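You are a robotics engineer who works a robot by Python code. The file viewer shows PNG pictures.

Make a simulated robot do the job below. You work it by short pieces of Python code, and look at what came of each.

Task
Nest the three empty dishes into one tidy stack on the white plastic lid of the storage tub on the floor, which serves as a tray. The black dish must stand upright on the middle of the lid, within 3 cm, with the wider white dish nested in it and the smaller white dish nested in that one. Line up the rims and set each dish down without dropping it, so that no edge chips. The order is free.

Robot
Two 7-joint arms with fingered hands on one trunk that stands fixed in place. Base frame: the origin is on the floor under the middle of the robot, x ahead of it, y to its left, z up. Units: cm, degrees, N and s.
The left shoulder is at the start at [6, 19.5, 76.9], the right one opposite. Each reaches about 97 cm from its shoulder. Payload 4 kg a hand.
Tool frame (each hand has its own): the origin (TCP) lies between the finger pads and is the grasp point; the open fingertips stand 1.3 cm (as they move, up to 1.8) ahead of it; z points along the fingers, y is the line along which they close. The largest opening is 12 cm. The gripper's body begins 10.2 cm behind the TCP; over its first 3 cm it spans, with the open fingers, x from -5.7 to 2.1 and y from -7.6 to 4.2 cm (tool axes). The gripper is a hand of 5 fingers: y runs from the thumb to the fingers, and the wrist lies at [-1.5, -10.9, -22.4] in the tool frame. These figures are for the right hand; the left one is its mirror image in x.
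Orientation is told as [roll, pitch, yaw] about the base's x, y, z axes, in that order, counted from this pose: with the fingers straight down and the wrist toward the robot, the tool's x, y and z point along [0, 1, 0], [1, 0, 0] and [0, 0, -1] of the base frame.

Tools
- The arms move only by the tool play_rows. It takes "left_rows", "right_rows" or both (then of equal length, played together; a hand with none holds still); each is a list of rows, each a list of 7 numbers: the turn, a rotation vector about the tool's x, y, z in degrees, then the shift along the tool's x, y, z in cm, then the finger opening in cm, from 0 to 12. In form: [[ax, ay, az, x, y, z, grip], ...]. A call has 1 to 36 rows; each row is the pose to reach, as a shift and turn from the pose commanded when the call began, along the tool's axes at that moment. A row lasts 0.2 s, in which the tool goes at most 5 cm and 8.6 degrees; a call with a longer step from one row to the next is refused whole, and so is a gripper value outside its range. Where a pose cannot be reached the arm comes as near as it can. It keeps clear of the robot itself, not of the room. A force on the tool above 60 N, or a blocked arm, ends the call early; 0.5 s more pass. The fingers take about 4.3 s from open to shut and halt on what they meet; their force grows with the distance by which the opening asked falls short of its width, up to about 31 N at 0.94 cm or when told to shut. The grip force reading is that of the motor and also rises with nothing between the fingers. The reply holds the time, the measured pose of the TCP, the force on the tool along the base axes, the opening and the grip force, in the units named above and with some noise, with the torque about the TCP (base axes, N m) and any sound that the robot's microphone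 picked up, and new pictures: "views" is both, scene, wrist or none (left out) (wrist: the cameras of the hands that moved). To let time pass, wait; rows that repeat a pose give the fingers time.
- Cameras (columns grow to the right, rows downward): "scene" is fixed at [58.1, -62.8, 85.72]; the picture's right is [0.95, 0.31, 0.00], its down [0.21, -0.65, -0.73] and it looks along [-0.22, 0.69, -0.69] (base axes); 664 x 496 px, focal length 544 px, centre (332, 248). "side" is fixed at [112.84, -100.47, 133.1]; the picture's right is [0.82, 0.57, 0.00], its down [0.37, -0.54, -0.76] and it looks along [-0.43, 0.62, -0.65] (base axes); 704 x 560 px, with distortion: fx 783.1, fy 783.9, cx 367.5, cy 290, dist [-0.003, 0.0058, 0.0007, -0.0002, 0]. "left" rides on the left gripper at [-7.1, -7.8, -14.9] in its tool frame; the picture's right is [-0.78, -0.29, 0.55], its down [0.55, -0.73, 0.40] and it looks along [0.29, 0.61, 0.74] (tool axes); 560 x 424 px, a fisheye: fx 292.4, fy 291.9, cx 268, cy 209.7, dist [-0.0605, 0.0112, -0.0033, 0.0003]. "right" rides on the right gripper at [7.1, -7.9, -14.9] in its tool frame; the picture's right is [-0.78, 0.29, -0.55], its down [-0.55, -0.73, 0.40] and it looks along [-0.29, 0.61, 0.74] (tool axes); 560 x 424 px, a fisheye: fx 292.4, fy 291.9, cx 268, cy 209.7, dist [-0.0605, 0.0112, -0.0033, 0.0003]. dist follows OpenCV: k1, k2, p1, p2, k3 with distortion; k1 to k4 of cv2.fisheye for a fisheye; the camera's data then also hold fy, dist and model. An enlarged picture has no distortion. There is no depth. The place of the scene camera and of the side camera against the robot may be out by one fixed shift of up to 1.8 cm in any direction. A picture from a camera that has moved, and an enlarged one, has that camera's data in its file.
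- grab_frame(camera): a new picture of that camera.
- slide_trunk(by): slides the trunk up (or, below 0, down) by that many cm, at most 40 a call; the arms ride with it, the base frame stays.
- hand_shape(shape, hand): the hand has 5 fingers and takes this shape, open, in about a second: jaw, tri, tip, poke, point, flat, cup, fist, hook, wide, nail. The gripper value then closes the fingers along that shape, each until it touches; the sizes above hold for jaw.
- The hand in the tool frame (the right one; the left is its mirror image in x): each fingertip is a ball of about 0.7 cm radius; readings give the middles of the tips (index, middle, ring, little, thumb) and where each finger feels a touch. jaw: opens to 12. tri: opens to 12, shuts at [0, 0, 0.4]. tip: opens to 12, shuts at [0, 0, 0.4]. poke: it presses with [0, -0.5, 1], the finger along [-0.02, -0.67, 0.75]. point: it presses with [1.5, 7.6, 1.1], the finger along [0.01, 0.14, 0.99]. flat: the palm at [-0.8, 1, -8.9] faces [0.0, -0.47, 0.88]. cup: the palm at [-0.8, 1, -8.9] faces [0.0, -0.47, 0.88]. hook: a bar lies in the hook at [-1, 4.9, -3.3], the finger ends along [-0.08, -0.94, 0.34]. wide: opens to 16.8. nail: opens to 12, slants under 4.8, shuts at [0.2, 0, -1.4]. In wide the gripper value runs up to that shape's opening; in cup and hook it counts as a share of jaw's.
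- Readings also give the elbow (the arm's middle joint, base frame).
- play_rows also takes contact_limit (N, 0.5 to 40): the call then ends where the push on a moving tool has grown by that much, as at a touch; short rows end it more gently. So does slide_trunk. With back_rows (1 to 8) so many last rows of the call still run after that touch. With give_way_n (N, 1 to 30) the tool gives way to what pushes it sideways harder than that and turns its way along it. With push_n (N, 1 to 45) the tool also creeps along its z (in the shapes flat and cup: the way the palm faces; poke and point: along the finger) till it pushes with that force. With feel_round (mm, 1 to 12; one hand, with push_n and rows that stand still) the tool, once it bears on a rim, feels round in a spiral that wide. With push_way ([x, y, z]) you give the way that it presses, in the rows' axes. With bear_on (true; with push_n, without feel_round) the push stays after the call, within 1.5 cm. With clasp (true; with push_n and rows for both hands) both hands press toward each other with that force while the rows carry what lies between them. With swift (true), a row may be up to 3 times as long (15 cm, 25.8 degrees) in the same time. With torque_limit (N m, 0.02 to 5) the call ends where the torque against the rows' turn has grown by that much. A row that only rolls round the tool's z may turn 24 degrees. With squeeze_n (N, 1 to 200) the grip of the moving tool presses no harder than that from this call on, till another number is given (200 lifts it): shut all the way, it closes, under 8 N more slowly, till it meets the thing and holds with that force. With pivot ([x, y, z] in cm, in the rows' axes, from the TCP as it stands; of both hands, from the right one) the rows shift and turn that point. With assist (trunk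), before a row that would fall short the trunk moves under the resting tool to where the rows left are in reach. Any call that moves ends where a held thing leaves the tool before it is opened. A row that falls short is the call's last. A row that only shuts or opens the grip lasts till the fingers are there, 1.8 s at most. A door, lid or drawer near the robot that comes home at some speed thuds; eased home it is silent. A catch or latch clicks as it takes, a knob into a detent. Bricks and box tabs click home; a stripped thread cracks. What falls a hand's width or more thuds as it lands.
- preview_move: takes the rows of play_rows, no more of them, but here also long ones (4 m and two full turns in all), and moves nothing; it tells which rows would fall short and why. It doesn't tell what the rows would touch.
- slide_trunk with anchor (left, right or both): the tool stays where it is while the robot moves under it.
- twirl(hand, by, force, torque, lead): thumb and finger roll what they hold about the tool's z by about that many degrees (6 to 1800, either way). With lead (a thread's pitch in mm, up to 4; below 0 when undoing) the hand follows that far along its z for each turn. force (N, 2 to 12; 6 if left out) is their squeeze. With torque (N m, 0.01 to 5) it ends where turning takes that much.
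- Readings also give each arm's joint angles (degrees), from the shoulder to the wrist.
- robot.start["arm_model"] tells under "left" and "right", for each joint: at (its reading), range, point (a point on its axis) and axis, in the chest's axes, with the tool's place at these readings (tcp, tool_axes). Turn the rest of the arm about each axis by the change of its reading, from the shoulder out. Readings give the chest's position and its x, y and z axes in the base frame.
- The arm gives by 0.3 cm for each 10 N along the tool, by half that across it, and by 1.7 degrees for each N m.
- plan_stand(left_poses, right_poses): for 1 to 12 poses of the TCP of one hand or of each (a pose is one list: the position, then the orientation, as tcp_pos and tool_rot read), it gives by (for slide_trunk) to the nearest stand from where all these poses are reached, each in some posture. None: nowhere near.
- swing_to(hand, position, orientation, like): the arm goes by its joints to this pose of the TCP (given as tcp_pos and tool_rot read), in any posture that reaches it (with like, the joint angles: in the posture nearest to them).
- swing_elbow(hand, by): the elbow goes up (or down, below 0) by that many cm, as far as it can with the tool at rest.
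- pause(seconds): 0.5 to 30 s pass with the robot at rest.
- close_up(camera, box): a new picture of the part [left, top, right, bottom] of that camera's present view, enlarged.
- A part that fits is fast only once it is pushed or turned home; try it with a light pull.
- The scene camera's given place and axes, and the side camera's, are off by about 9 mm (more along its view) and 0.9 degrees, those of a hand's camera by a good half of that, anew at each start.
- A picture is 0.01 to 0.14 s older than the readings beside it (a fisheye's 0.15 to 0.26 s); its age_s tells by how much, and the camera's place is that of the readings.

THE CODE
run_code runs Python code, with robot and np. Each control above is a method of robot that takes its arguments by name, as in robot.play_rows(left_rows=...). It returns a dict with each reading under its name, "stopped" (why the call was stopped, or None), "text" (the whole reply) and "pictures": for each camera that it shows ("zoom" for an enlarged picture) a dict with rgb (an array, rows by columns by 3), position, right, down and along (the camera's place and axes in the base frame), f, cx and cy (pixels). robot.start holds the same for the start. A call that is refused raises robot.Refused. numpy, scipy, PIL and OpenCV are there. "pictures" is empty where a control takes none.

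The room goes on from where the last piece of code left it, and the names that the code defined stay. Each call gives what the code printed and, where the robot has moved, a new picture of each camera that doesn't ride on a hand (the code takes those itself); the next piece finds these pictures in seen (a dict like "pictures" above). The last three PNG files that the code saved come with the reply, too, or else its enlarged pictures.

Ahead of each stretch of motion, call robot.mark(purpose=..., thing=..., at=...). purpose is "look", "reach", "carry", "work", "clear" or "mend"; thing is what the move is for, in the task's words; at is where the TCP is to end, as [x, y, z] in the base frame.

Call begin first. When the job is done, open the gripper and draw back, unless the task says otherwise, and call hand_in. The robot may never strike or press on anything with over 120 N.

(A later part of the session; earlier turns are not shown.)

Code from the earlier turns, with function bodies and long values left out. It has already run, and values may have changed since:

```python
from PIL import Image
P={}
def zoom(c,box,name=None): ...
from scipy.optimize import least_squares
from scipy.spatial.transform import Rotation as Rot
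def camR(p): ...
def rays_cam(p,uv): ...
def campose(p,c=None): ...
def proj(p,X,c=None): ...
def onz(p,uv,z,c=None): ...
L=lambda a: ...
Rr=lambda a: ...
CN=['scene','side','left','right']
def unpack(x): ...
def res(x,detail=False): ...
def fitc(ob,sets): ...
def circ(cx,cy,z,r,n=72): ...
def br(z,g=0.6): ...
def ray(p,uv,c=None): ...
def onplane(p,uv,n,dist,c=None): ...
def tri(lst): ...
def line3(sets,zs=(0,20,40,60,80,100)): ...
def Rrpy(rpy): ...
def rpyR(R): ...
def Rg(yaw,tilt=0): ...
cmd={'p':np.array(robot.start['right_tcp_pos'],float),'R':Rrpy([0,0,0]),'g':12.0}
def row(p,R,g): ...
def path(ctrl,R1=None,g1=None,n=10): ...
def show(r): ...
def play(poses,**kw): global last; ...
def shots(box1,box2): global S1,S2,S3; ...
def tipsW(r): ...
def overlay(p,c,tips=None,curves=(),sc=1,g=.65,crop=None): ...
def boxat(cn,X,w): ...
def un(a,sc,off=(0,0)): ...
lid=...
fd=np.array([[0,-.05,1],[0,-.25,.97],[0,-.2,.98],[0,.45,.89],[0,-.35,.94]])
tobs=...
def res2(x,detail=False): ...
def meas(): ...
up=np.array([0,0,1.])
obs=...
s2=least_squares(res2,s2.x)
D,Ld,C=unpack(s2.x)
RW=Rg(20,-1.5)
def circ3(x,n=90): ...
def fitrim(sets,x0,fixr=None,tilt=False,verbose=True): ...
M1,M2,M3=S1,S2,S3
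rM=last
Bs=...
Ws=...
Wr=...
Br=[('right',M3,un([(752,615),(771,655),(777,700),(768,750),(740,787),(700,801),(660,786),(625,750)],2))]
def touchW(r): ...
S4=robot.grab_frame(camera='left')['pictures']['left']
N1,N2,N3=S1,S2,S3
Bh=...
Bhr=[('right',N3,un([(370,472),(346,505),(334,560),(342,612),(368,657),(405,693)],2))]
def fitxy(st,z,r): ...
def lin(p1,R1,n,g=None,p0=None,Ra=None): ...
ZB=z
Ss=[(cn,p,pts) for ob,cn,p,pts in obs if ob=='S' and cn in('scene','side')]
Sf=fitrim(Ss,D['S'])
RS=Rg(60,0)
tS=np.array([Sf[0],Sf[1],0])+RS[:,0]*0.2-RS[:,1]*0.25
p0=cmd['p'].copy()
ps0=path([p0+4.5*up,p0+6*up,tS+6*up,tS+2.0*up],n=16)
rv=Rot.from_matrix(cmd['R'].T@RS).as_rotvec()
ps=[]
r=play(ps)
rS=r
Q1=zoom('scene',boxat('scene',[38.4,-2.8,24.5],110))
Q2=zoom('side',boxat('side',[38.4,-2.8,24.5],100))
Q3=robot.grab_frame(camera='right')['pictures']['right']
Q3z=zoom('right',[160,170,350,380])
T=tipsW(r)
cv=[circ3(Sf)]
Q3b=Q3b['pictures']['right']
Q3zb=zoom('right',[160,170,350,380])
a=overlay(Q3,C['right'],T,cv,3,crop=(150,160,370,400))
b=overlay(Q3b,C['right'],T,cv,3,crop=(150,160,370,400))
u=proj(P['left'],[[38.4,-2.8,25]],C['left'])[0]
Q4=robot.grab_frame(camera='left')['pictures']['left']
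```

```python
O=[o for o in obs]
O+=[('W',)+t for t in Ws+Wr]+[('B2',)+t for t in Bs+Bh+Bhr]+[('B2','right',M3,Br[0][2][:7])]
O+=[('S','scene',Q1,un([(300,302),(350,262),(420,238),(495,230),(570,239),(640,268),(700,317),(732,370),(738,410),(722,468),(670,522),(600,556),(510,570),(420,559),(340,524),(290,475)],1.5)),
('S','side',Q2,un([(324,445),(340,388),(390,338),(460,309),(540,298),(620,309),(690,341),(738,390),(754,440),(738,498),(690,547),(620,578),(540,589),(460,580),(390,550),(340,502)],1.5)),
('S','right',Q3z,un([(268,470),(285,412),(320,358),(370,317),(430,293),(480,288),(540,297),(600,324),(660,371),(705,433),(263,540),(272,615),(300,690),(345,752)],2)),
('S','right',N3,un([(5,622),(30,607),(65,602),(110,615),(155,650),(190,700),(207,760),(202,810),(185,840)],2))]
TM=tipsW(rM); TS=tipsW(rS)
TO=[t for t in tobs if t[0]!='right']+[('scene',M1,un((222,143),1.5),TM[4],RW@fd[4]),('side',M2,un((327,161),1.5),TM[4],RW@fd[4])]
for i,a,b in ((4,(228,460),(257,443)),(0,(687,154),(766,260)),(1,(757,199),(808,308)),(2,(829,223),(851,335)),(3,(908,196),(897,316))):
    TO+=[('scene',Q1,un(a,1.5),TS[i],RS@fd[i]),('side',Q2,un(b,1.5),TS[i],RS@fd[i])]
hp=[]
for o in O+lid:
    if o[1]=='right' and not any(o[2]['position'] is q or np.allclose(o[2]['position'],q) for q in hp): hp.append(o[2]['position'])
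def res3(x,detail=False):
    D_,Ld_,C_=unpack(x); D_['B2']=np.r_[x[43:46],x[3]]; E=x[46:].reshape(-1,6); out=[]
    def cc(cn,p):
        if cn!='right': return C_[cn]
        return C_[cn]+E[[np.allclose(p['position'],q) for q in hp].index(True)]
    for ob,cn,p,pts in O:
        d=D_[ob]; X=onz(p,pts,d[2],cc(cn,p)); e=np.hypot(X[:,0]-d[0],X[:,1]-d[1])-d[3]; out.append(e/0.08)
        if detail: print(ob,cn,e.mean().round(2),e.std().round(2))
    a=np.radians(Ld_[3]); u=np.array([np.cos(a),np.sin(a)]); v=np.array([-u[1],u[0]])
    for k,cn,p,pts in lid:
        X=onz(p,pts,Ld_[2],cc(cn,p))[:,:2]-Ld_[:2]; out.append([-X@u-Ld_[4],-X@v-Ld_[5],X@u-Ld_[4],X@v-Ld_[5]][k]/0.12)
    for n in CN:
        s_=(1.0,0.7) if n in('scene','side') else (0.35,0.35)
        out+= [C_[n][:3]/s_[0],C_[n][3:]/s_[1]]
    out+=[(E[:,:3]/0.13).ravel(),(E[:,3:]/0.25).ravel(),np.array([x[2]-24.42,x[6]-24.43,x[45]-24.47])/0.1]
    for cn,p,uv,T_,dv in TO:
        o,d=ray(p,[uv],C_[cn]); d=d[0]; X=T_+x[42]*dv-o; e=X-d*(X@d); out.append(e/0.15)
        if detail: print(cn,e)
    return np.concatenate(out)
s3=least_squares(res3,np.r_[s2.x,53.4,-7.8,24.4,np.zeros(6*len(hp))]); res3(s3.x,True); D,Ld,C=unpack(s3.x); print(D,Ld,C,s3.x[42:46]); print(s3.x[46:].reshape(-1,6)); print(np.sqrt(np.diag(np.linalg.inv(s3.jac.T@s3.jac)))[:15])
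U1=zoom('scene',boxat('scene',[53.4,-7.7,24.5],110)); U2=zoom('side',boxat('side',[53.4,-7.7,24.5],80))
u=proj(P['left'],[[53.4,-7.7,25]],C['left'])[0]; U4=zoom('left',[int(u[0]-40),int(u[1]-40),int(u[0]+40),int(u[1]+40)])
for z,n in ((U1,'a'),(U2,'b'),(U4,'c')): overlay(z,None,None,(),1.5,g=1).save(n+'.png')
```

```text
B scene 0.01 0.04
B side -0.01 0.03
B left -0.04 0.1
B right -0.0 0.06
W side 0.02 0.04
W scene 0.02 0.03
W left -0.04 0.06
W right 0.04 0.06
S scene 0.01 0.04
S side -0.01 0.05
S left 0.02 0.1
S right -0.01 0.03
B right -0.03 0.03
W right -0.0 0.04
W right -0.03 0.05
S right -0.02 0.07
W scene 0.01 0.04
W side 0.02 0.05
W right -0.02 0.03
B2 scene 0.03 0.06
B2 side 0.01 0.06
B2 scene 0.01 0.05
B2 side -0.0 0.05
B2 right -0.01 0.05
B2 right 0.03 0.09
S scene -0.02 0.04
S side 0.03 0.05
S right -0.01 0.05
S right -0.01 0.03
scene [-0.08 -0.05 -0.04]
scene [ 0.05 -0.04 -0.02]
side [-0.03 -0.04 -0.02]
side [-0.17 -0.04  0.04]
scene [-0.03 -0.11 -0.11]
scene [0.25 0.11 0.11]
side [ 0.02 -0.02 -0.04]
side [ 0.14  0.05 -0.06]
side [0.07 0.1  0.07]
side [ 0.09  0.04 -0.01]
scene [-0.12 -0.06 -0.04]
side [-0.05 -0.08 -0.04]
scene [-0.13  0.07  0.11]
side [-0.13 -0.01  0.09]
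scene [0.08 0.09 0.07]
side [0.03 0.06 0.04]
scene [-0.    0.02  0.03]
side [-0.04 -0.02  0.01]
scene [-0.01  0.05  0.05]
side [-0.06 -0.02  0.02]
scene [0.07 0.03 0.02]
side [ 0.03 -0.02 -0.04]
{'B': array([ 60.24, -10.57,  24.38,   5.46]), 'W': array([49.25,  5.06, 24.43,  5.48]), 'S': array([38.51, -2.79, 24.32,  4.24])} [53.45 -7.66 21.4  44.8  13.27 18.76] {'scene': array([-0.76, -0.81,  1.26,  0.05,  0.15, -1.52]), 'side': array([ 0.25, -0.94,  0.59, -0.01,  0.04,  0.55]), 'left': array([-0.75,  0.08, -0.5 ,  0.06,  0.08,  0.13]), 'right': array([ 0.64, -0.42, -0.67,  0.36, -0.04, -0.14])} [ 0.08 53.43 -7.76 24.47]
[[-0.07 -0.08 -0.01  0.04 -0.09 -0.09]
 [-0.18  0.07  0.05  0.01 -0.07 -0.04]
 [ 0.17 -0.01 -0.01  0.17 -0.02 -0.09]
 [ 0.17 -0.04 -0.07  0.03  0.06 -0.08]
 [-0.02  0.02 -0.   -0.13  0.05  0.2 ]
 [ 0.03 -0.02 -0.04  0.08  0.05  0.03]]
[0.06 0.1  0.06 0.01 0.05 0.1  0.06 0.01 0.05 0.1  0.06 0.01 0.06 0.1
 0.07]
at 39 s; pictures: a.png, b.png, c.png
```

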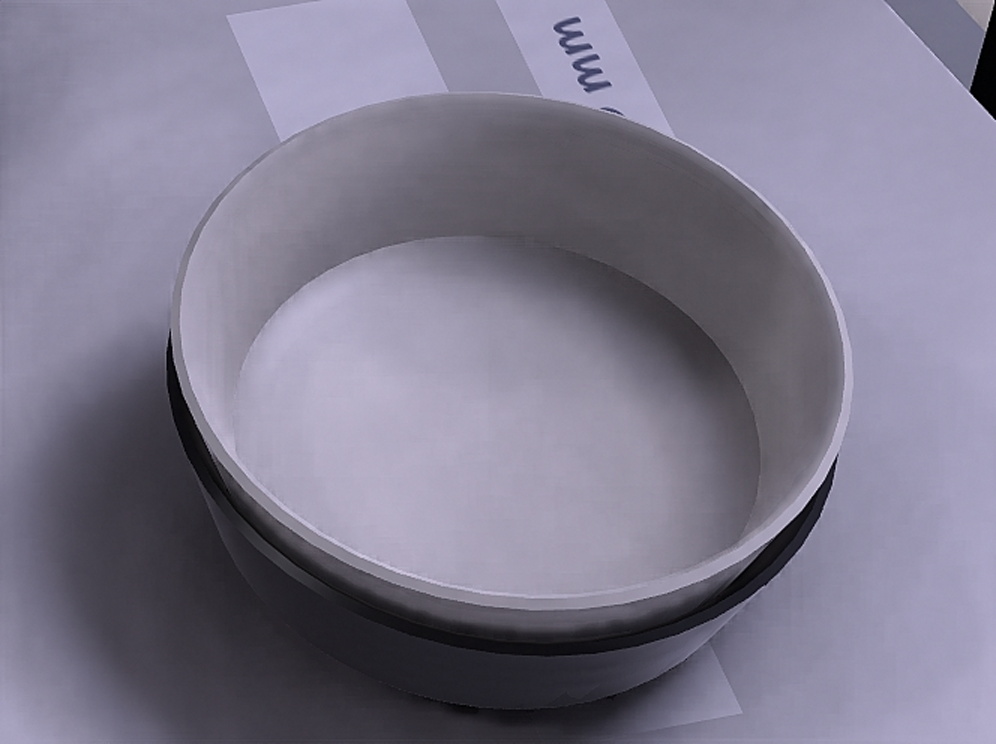

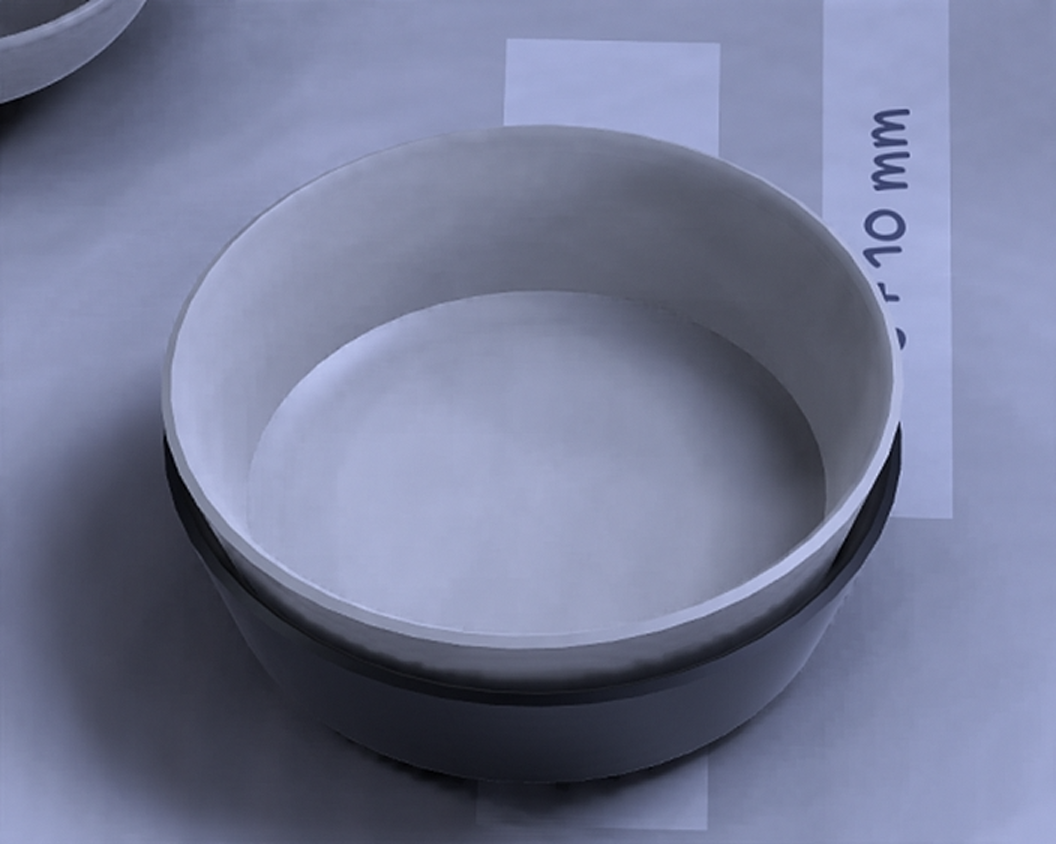

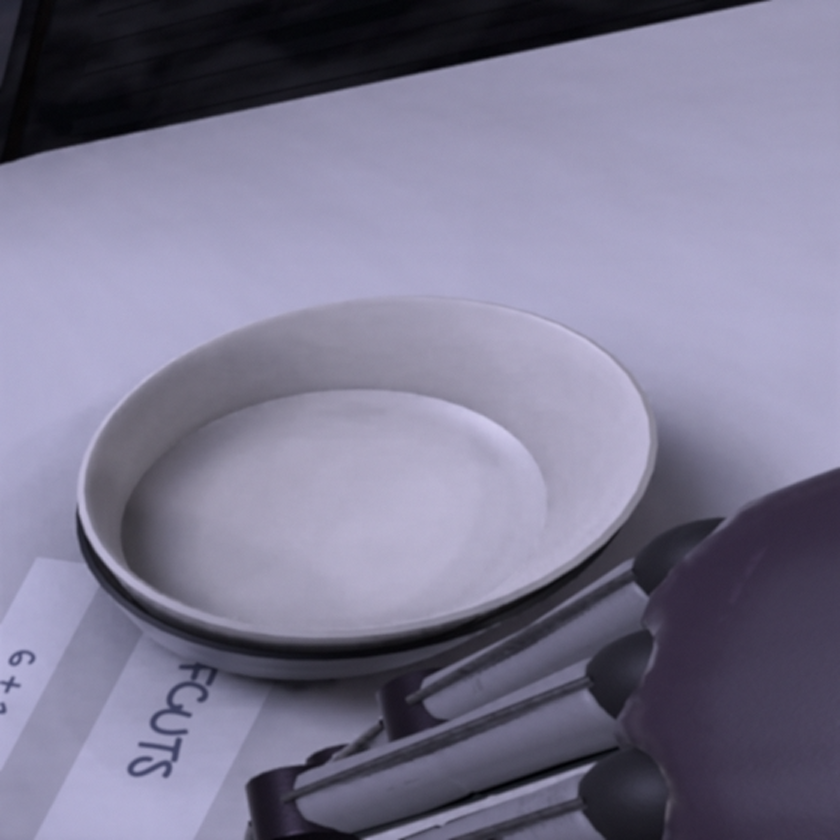

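```python
W2s=[('scene',U1,un([(171,320),(182,258),(225,190),(300,130),(380,100),(460,92),(550,97),(650,126),(750,186),(820,265),(852,370),(835,462),(780,535),(700,585),(600,608),(520,611),(420,597),(320,555),(230,480),(185,400)],1.5)),
('side',U2,un([(162,395),(180,318),(230,242),(310,180),(420,137),(530,124),(640,135),(750,175),(840,245),(890,325),(903,395),(880,480),(815,562),(720,618),(620,643),(530,649),(420,638),(310,600),(225,535),(178,465)],1.5)),
('left',U4,un([(78,495),(95,440),(150,385),(230,337),(320,306),(420,295),(520,308),(600,346),(645,395),(657,440),(638,500),(580,559),(490,610),(400,638),(310,645),(220,632),(140,598),(92,545)],1.5))]
B3s=[('scene',U1,un([(166,365),(177,432),(215,503),(280,570),(370,623),(460,648),(540,655),(640,645),(730,610),(800,550),(833,485)],1.5)),
('side',U2,un([(164,450),(180,520),(230,594),(310,655),(420,695),(530,706),(640,695),(750,658),(840,590),(888,520),(902,450)],1.5)),
('left',U4,un([(76,520),(88,568),(130,612),(200,645),(300,660),(400,650),(490,620),(570,575)],1.5))]
W2=fitrim(W2s,[53.4,-7.8,25.4,5.48],tilt=True); B3=fitrim(B3s,[53.4,-7.8,24.4,5.48],tilt=True)
tS=np.array([D['S'][0],D['S'][1],0])+RS[:,0]*0.2-RS[:,1]*0.1; tS[2]=24.55
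robot.mark(purpose='reach',thing='smaller white dish',at=[float(v) for v in tS])
print(cmd['p'],meas(),tS)
cmd['p']=0.5*(meas()+cmd['p']); cmd['p'][2]=26.7
r=play(path([tS],RS,10.0,n=5),contact_limit=4)
if r['stopped'] is None:
    r=play([(cmd['p'],RS,g) for g in (9.5,9.1,8.7,8.3,7.95,7.6,7.6,7.6)],squeeze_n=10)
print(touchW(r)); print(tipsW(r))
shots(boxat('scene',[38.4,-2.8,24.5],110),boxat('side',[38.4,-2.8,24.5],100))
```

```text
[53.39 -7.8  25.53  5.51  0.66 -0.97] rms 0.077
[53.46 -7.86 24.35  5.47 -0.47 -0.69] rms 0.032
[38.08 -2.83 26.8 ] [38.   -2.58 26.72] [38.29 -2.78 24.55]
{'stopped': None, 'time': 40.5, 'left_tcp_pos': [44.58, 19.87, 45.4], 'tcp_pos': [38.39, -2.93, 24.38], 'tool_rot': [0.0, 0.0, 60.0], 'ft_force': [-1.2, 0.3, 0.6], 'ft_torque': [-0.01, 0.02, 0.02], 'grip_width': 10.04, 'finger_force': 0.0, 'shape': 'wide', 'fingertips': [[0.58, 5.68, 0.52], [-1.1, 5.71, 0.53], [-2.77, 5.83, -0.05], [-4.25, 6.05, -1.5], [0.03, -5.84, 0.34]], 'joint angles': [-2.9, 77.3, 0.4, 122.5, -17.8, -38.9, -44.2], 'elbow': [41.12, -19.23, 81.14]}
{'stopped': None, 'time': 43.8, 'left_tcp_pos': [44.58, 19.87, 45.4], 'tcp_pos': [38.39, -2.92, 24.36], 'tool_rot': [0.0, 0.0, 60.0], 'ft_force': [0.2, 0.2, 0.3], 'mean force': [-0.16, 0.01, -0.01], 'ft_torque': [-0.02, 0.0, 0.01], 'grip_width': 7.99, 'finger_force': 9.9, 'shape': 'wide', 'fingertips': [[0.51, 4.32, 0.47], [-1.09, 4.61, 0.42], [-2.74, 4.26, 0.03], [-4.09, 4.28, -1.49], [0.0, -4.65, 0.42]], 'touch': [[0.57, 4.03, 0.37], [-0.91, 4.08, 0.21], [-2.54, 3.56, 0.0], None, [0.1, -4.17, 0.08]], 'joint angles': [-2.9, 77.3, 0.4, 122.5, -17.8, -39.0, -44.2], 'elbow': [41.26, -19.14, 81.26]}
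[array([39.91,  0.86, 23.99]), array([41.22,  0.16, 24.15]), array([42.37, -1.11, 24.36]), None, array([36.22, -6.48, 24.28])]
[[40.11  1.08 23.89]
 [41.64  0.53 23.94]
 [42.89 -0.6  24.33]
 [44.07 -1.26 25.85]
 [36.06 -6.95 23.94]]
at 44 s; pictures: scene, side, a.png, b.png, c.png
```

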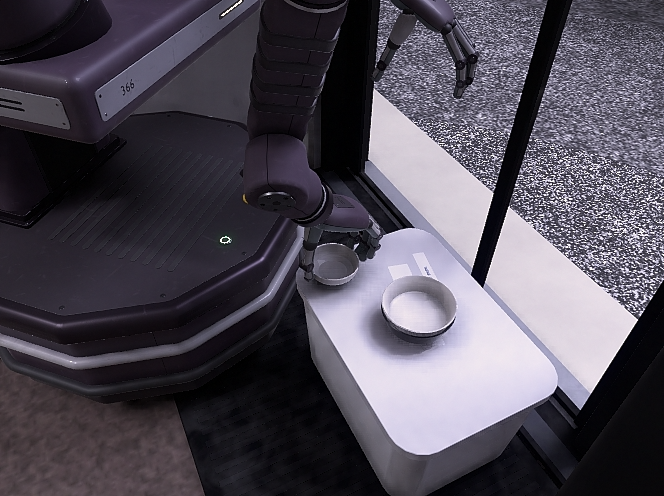

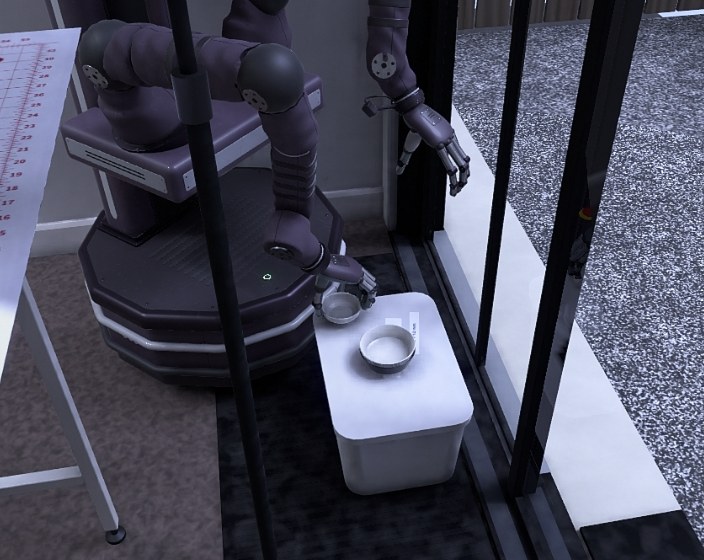

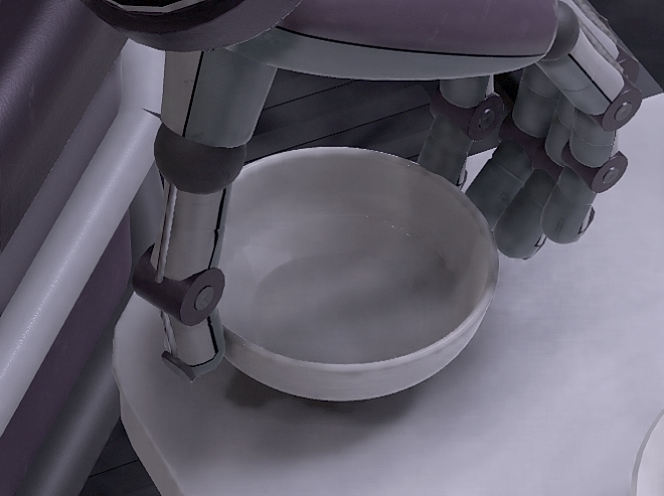

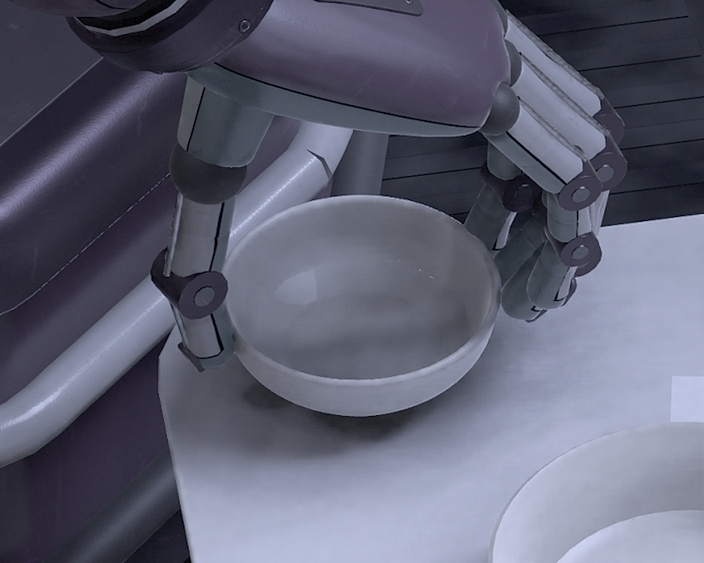

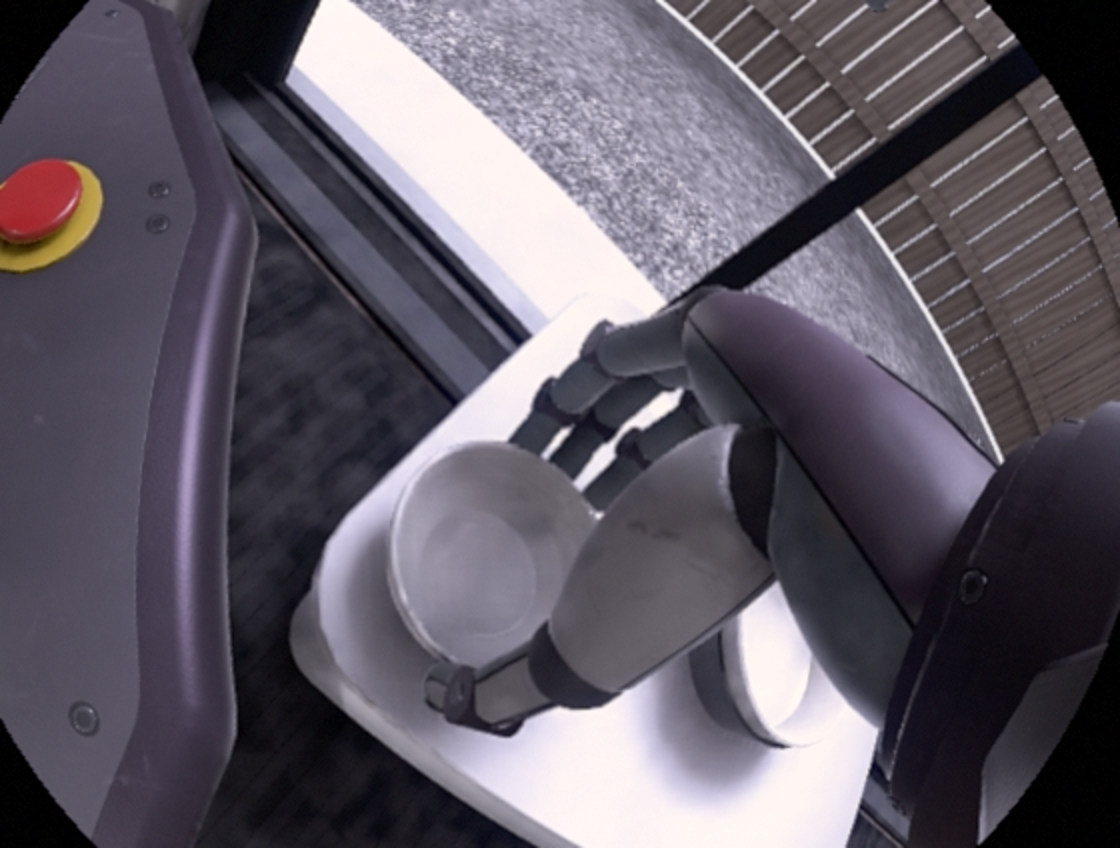

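```python
V3=S3
cmd['p']=meas(); p0=cmd['p'].copy(); zS=p0[2]
tN=np.array([53.27,-7.72,zS])
robot.mark(purpose='carry',thing='smaller white dish',at=[53.27,-7.72,float(zS+1.9)])
ps=path([p0+5*up,p0+7.2*up,tN+7.5*up,tN+4.0*up],n=17)
print(np.array([q[0]-[0,0,zS] for q in ps]))
r=play(ps)
print(touchW(r)); print(tipsW(r))
S1=zoom('scene',boxat('scene',[53.4,-7.7,26],115)); S2=zoom('side',boxat('side',[53.4,-7.7,26],85)); S3=robot.grab_frame(camera='right')['pictures']['right']
overlay(S1,None,None,(),1.5,g=.9).save('a.png');overlay(S2,None,None,(),1.5,g=.9).save('b.png');overlay(S3,None,None,(),4,g=1,crop=(140,160,380,410)).save('c.png')
```

```text
[[38.39 -2.92  0.17]
 [38.39 -2.92  0.66]
 [38.41 -2.93  1.41]
 [38.51 -2.96  2.33]
 [38.79 -3.05  3.33]
 [39.39 -3.24  4.31]
 [40.46 -3.59  5.17]
 [42.06 -4.1   5.83]
 [44.11 -4.77  6.25]
 [46.42 -5.51  6.39]
 [48.68 -6.24  6.27]
 [50.61 -6.86  5.94]
 [52.   -7.31  5.45]
 [52.82 -7.57  4.92]
 [53.17 -7.69  4.45]
 [53.26 -7.72  4.12]
 [53.27 -7.72  4.  ]]
{'stopped': None, 'time': 47.5, 'left_tcp_pos': [44.59, 19.86, 45.41], 'tcp_pos': [53.08, -7.58, 28.57], 'tool_rot': [0.0, 0.0, 60.0], 'ft_force': [-0.1, -0.3, -0.3], 'ft_torque': [0.02, -0.03, 0.02], 'grip_width': 7.96, 'finger_force': 9.9, 'shape': 'wide', 'fingertips': [[0.51, 4.32, 0.47], [-1.09, 4.61, 0.42], [-2.81, 4.07, -0.02], [-4.2, 4.21, -1.5], [0.0, -4.65, 0.42]], 'touch': [[0.47, 4.03, 0.45], [-0.95, 4.22, 0.3], [-2.5, 3.59, 0.0], None, [0.05, -4.24, 0.06]], 'joint angles': [9.5, 68.9, 7.0, 107.0, -36.2, -13.6, -34.2], 'elbow': [39.85, -27.46, 83.73]}
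[array([54.69, -3.85, 28.12]), array([56.01, -4.4 , 28.27]), array([57.04, -5.72, 28.57]), None, array([ 50.92, -11.23,  28.51])]
[[ 54.8   -3.58  28.1 ]
 [ 56.33  -4.13  28.15]
 [ 57.55  -5.46  28.59]
 [ 58.82  -6.03  30.07]
 [ 50.75 -11.61  28.15]]
at 48 s; pictures: scene, side, a.png, b.png, c.png
```

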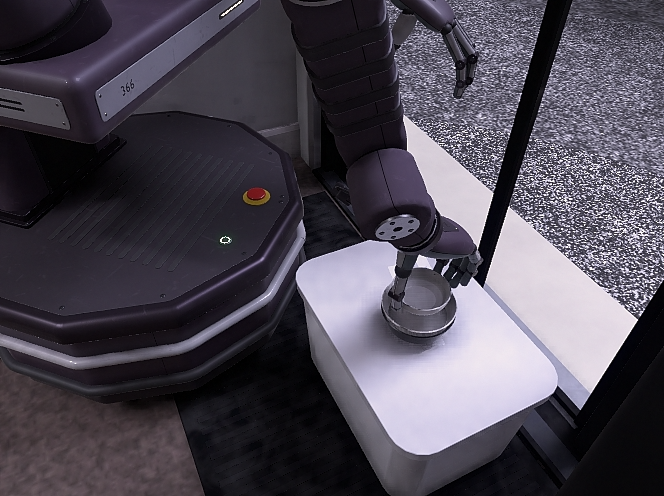

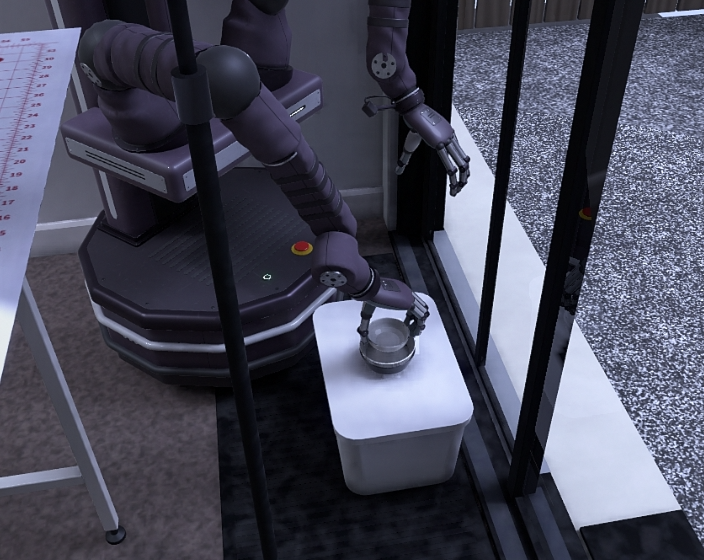

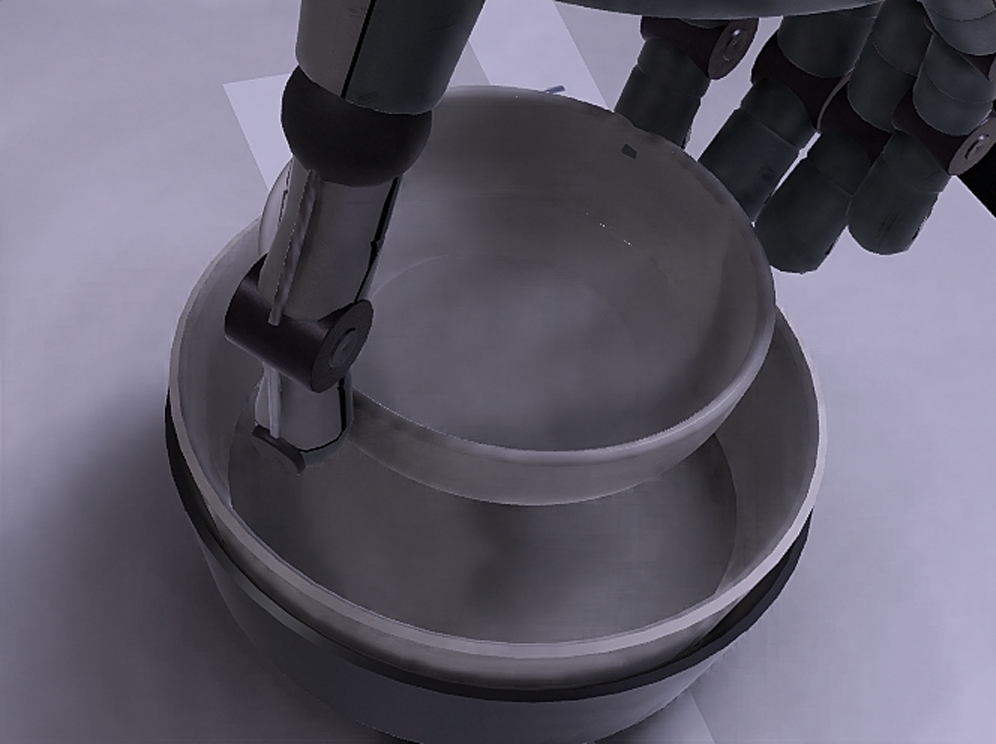

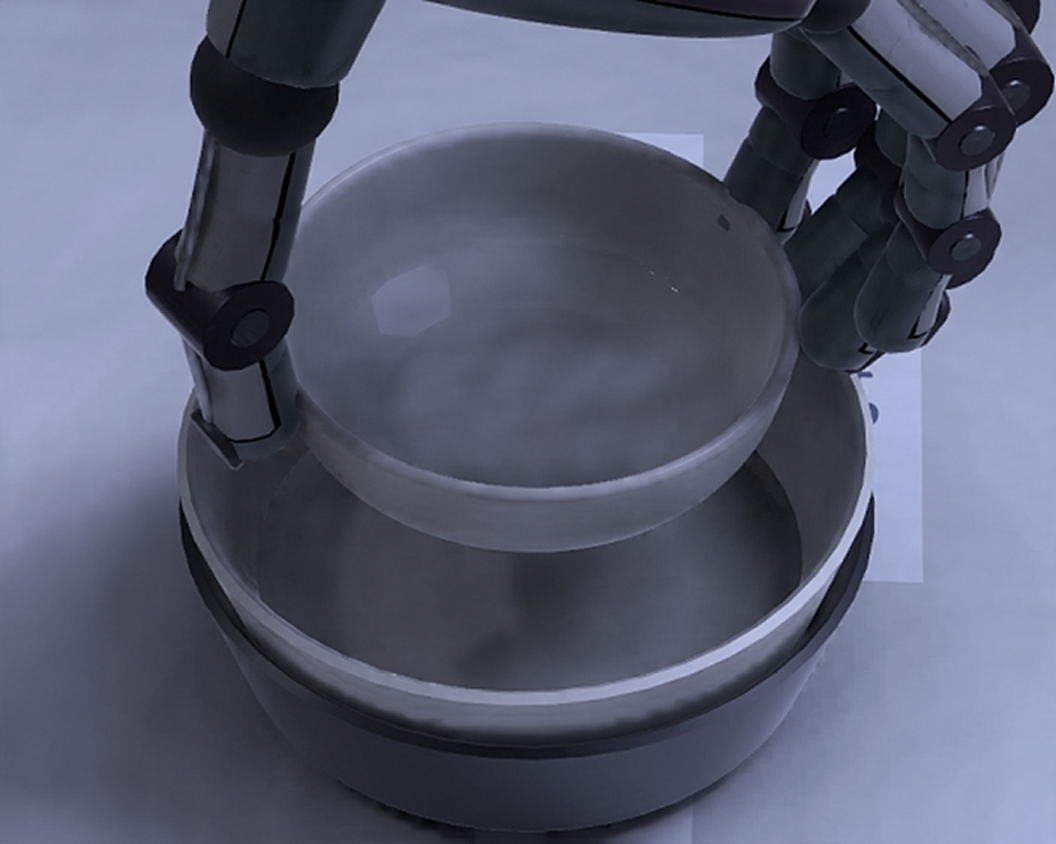

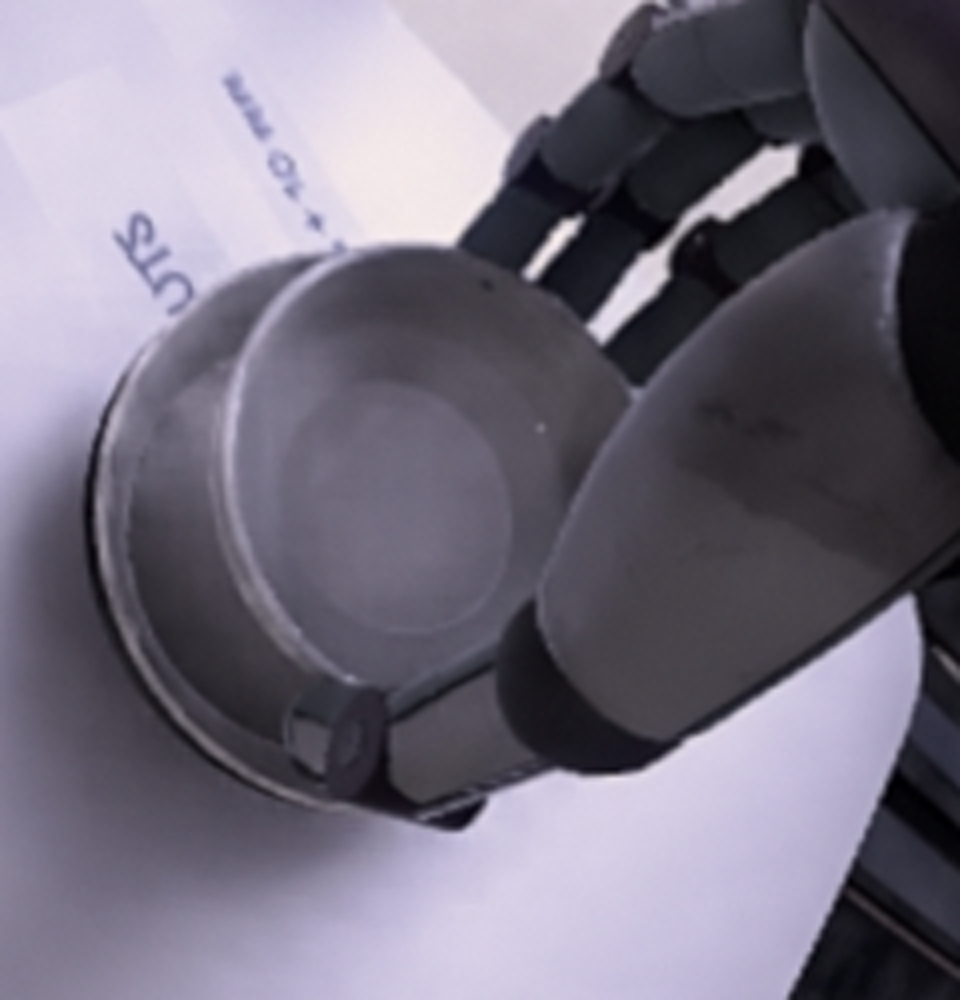

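```python
Sh=[('scene',S1,un([(260,230),(272,187),(440,90),(490,85),(560,95),(620,115),(700,165),(755,230),(776,300),(758,370),(705,425),(630,456),(540,463),(450,448),(370,412)],1.5)),
('side',S2,un([(305,205),(360,165),(440,133),(530,122),(620,134),(700,167),(770,228),(802,310),(785,385),(730,450),(640,490),(540,501),(440,486),(360,450),(305,400)],1.5)),
('right',S3,un([(222,470),(232,380),(270,303),(330,255),(400,242),(460,250),(540,285),(600,345),(235,560),(275,635)],4,(140,160)))]
Wn_=[('scene',S1,un([(170,380),(183,310),(235,240),(178,445),(225,525),(300,595),(400,641),(510,658),(620,645),(720,605),(795,530),(827,430),(805,350)],1.5)),
('side',S2,un([(178,460),(195,540),(255,622),(350,678),(440,699),(530,705),(640,692),(750,650),(830,580),(874,470),(862,390)],1.5)),
('right',S3,un([(305,254),(240,272),(185,312),(130,380),(100,460),(100,560),(135,665),(200,745),(290,799)],4,(140,160)))]
a=fitrim(Sh[:2],[53.4,-7.8,28.5,4.24],fixr=4.24); b=fitrim(Wn_[:2],W2,fixr=5.48); print(a-b)
a=fitrim(Sh,[53.4,-7.8,28.5,4.24],fixr=4.24); b=fitrim(Wn_,W2,fixr=5.48); print(a-b)
fitrim(Sh,[53.4,-7.8,28.5,4.24],fixr=4.24,tilt=True)
for w,b_ in zip(Sh,Wn_): print(w[0],fitxy(w,28.45,4.24)-fitxy(b_,25.5,5.48))
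```

```text
[53.29 -7.46 28.35  4.24  0.    0.  ] rms 0.049
[53.4  -7.89 25.58  5.48  0.    0.  ] rms 0.069
[-0.11  0.43  2.77 -1.24  0.    0.  ]
[53.33 -7.51 28.42  4.24  0.    0.  ] rms 0.056
[53.4  -7.86 25.56  5.48  0.    0.  ] rms 0.063
[-0.07  0.35  2.86 -1.24  0.    0.  ]
[53.33 -7.5  28.42  4.24 -0.81  0.86] rms 0.053
scene [-0.08  0.26]
side [-0.03  0.29]
right [-0.05  0.34]
at 48 s; pictures: none, as the robot has not moved
```

```python
cmd['p']=meas(); p0=cmd['p'].copy()
p1=p0+[0.06,-0.32,-1.5]
ps=lin(p1,RS,5)+[(p1-up*0.13*i,RS,7.6) for i in range(1,11)]
r=play(ps,contact_limit=3.5)
print(meas()[2]-zS, touchW(r)); print(tipsW(r))
def shots2():
    global S1,S2,S3,S4
    S1=zoom('scene',boxat('scene',[53.4,-7.7,25],115)); S2=zoom('side',boxat('side',[53.4,-7.7,25],85)); S3=zoom('right',[150,190,340,380])
    u=proj(P['left'],[[53.4,-7.7,25]],C['left'])[0]; S4=zoom('left',[int(u[0]-38),int(u[1]-38),int(u[0]+38),int(u[1]+38)])
    overlay(S1,None,None,(),1.5,g=.8).save('a.png');overlay(S2,None,None,(),1.5,g=.8).save('b.png')
    Image.fromarray(np.hstack([br(S3,.8),br(S4,.8)])).resize((1680,840),Image.BICUBIC).save('c.png')
shots2()
```

```text
{'stopped': "stopped in row 9 (right hand): the force on the tool changed by as much as was asked; the commanded pose now lies on the row's line, as far along as the tool got", 'time': 49.9, 'left_tcp_pos': [44.59, 19.86, 45.4], 'tcp_pos': [53.42, -7.92, 26.9], 'tool_rot': [-0.1, 0.1, 60.0], 'ft_force': [-0.2, -0.1, 0.5], 'ft_torque': [-0.01, -0.03, 0.04], 'grip_width': 8.08, 'finger_force': 9.9, 'shape': 'wide', 'fingertips': [[0.51, 4.32, 0.47], [-1.09, 4.61, 0.42], [-2.81, 4.07, -0.02], [-4.2, 4.21, -1.5], [0.0, -4.65, 0.42]], 'touch': [[0.53, 4.02, 0.4], [-1.05, 4.05, 0.39], [-2.47, 3.64, 0.05], None, [0.01, -4.21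, 0.07]], 'joint angles': [10.7, 71.3, 7.0, 104.9, -37.4, -13.7, -34.5], 'elbow': [40.18, -27.73, 82.34]}
2.539999999999999 [array([54.97, -4.17, 26.49]), array([56.35, -4.94, 26.5 ]), array([57.38, -6.  , 26.85]), None, array([ 51.31, -11.56,  26.84])]
[[ 55.14  -3.92  26.42]
 [ 56.67  -4.47  26.47]
 [ 57.89  -5.8   26.92]
 [ 59.16  -6.37  28.4 ]
 [ 51.1  -11.95  26.49]]
at 50 s; pictures: scene, side, a.png, b.png, c.png
```

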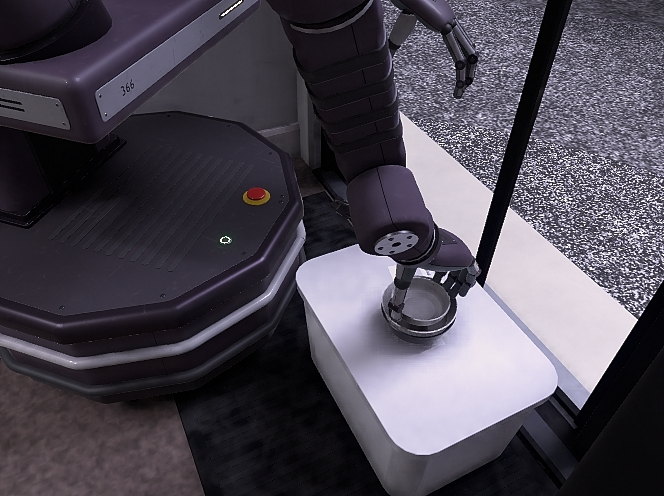

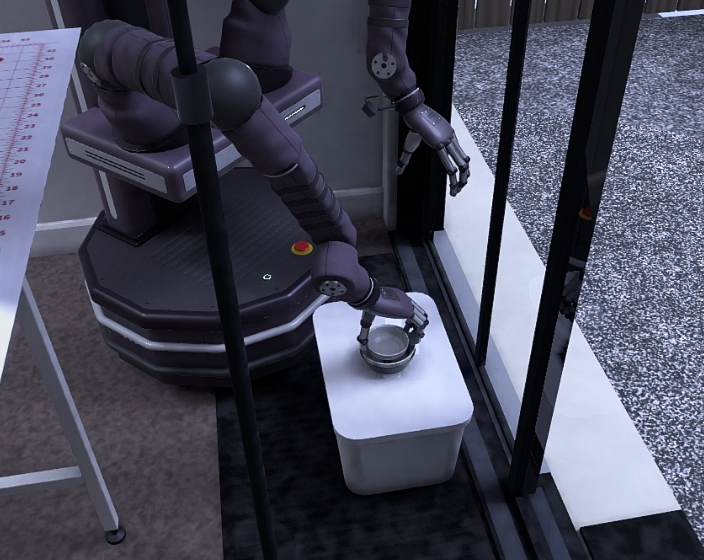

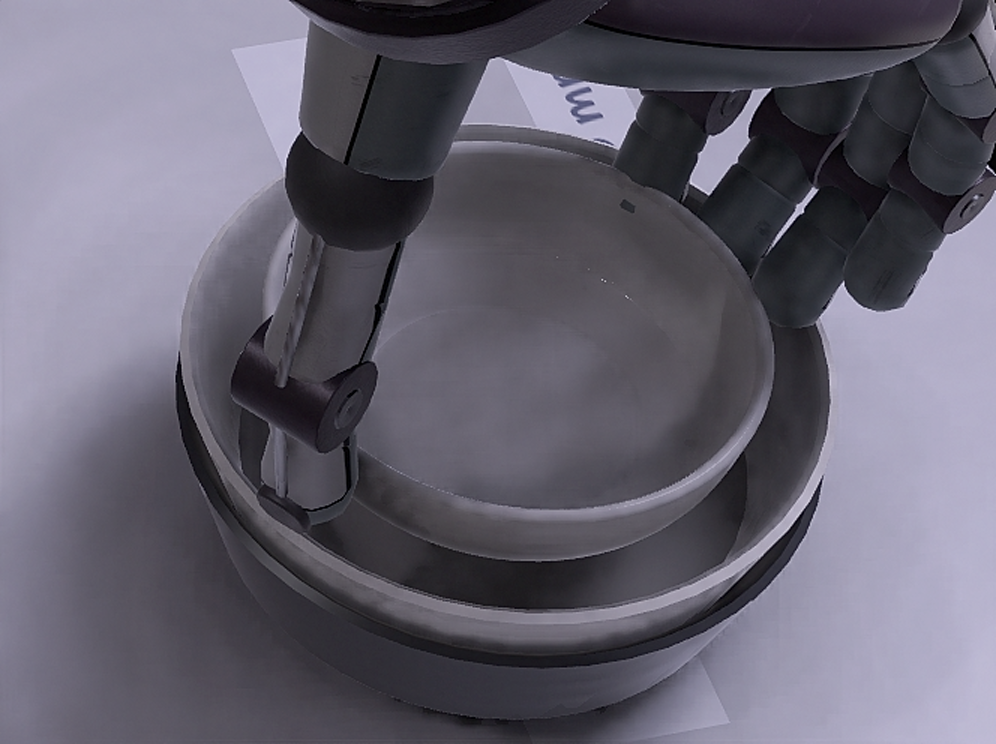

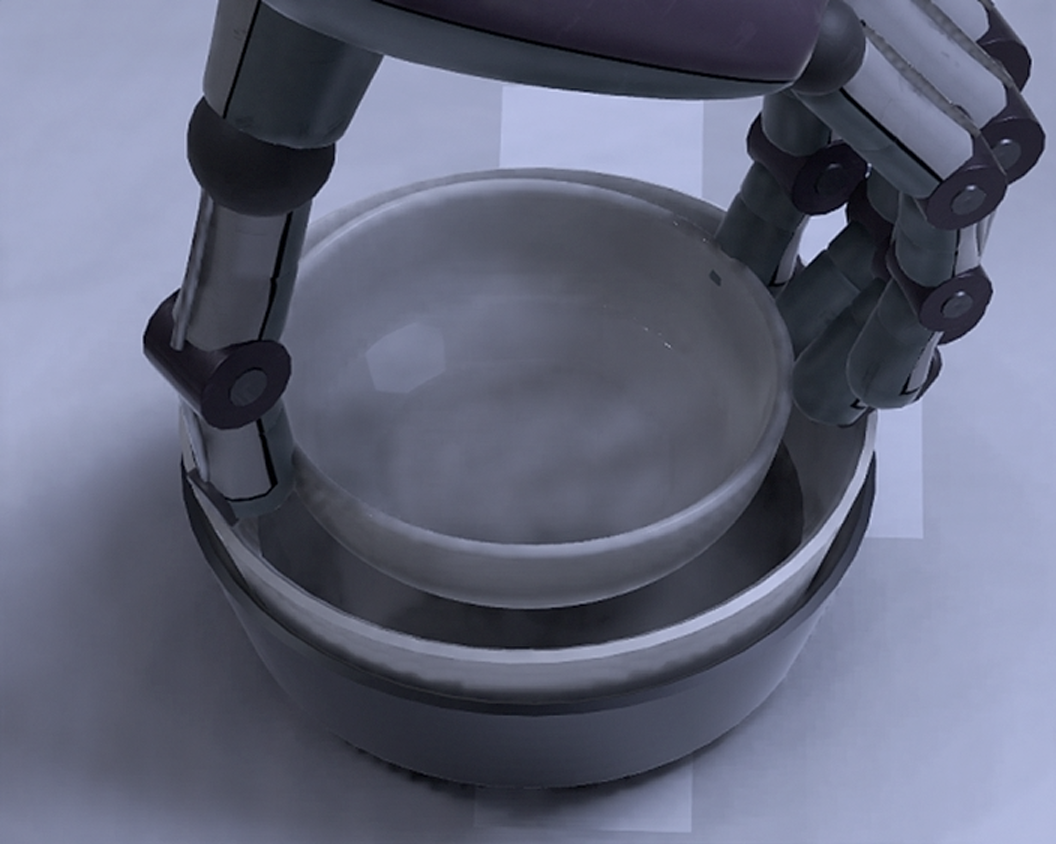

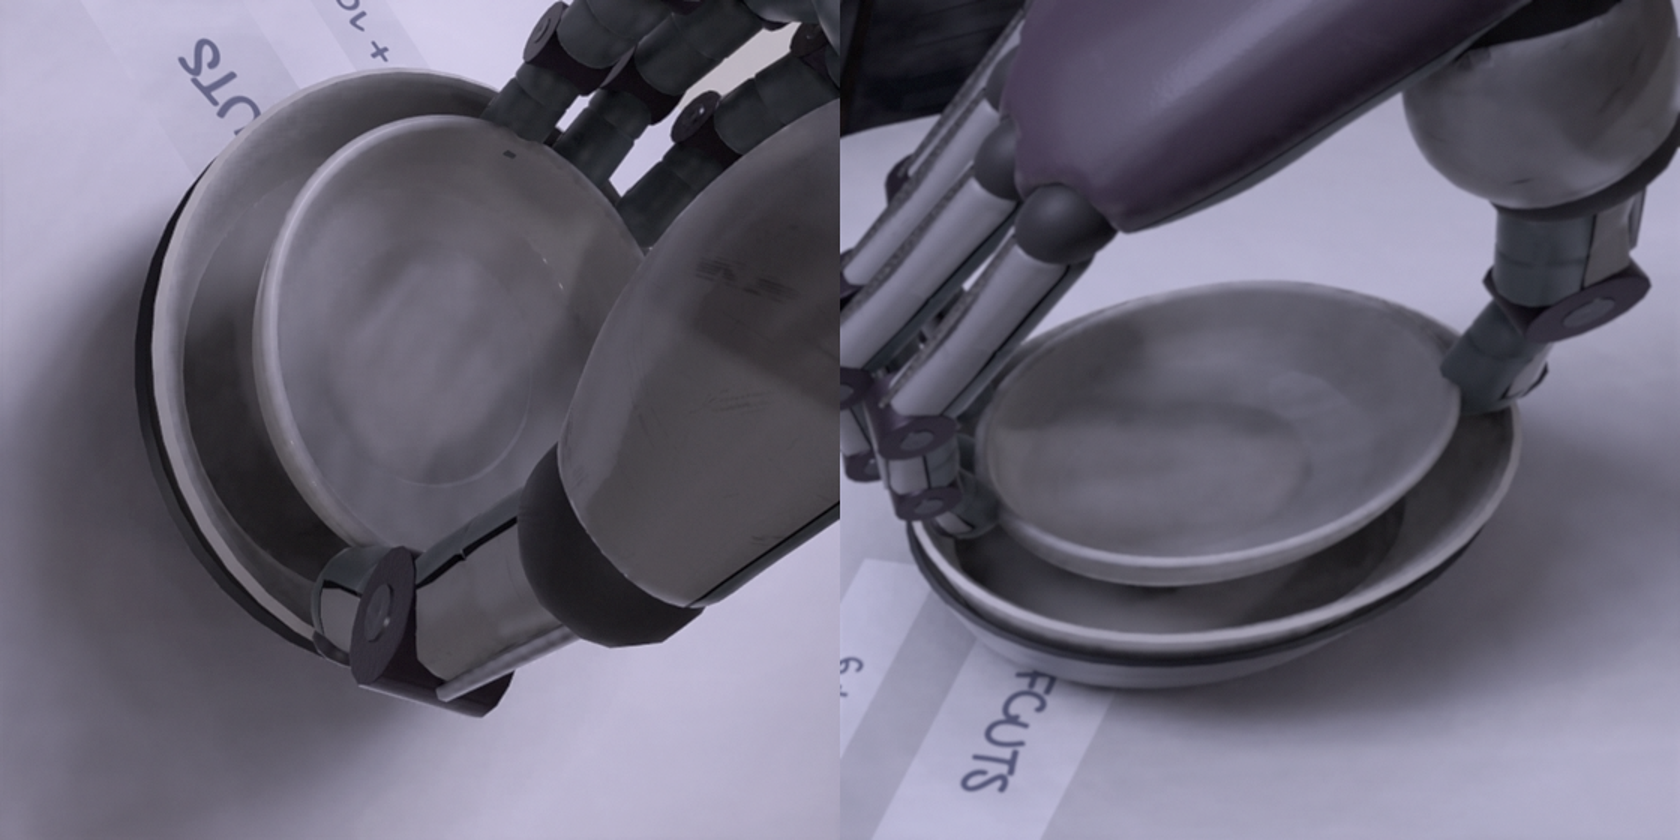

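```python
cmd['R']=RS; cmd['p']=meas(); p0=cmd['p'].copy()
r=play([(p0-up*d,RS,7.6) for d in (0.08,0.16,0.24,0.24,0.24)])
print(meas()[2]-zS, touchW(r)); print(tipsW(r))
def cop(r):
    F=np.array(r.get('right_mean force',r['right_ft_force'])); M=np.array(r['right_ft_torque'])
    c=np.array([-M[1],M[0],0])/F[2]*100; print('F',F,'cop world',c,'tool',cmd['R'].T@c)
cop(r)
shots2()
```

```text
{'stopped': None, 'time': 50.9, 'left_tcp_pos': [44.58, 19.86, 45.4], 'tcp_pos': [53.29, -8.07, 26.67], 'tool_rot': [-0.1, 0.1, 60.0], 'ft_force': [-0.5, -1.2, 4.5], 'mean force': [-0.86, -0.86, 4.67], 'ft_torque': [-0.13, -0.04, -0.02], 'grip_width': 8.04, 'finger_force': 9.8, 'shape': 'wide', 'fingertips': [[0.51, 4.32, 0.47], [-1.09, 4.61, 0.42], [-2.81, 4.07, -0.02], [-4.2, 4.21, -1.5], [0.0, -4.65, 0.42]], 'touch': [[0.49, 3.94, 0.45], [-1.12, 4.67, 0.66], [-2.48, 3.58, -0.02], None, [-0.22, -4.54, 0.44]], 'joint angles': [10.5, 71.5, 6.8, 104.8, -37.2, -13.9, -34.6], 'elbow': [40.01, -27.65, 82.02]}
2.3100000000000023 [array([54.84, -4.41, 26.21]), array([56.6 , -4.59, 26.  ]), array([57.23, -6.21, 26.69]), None, array([ 51.21, -12.11,  26.24])]
[[ 55.01  -4.07  26.19]
 [ 56.54  -4.62  26.24]
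 [ 57.76  -5.95  26.69]
 [ 59.03  -6.52  28.17]
 [ 50.97 -12.1   26.26]]
F [-0.86 -0.86  4.67] cop world [ 0.86 -2.78  0.  ] tool [-2.13 -1.98  0.  ]
at 51 s; pictures: scene, side, a.png, b.png, c.png
```

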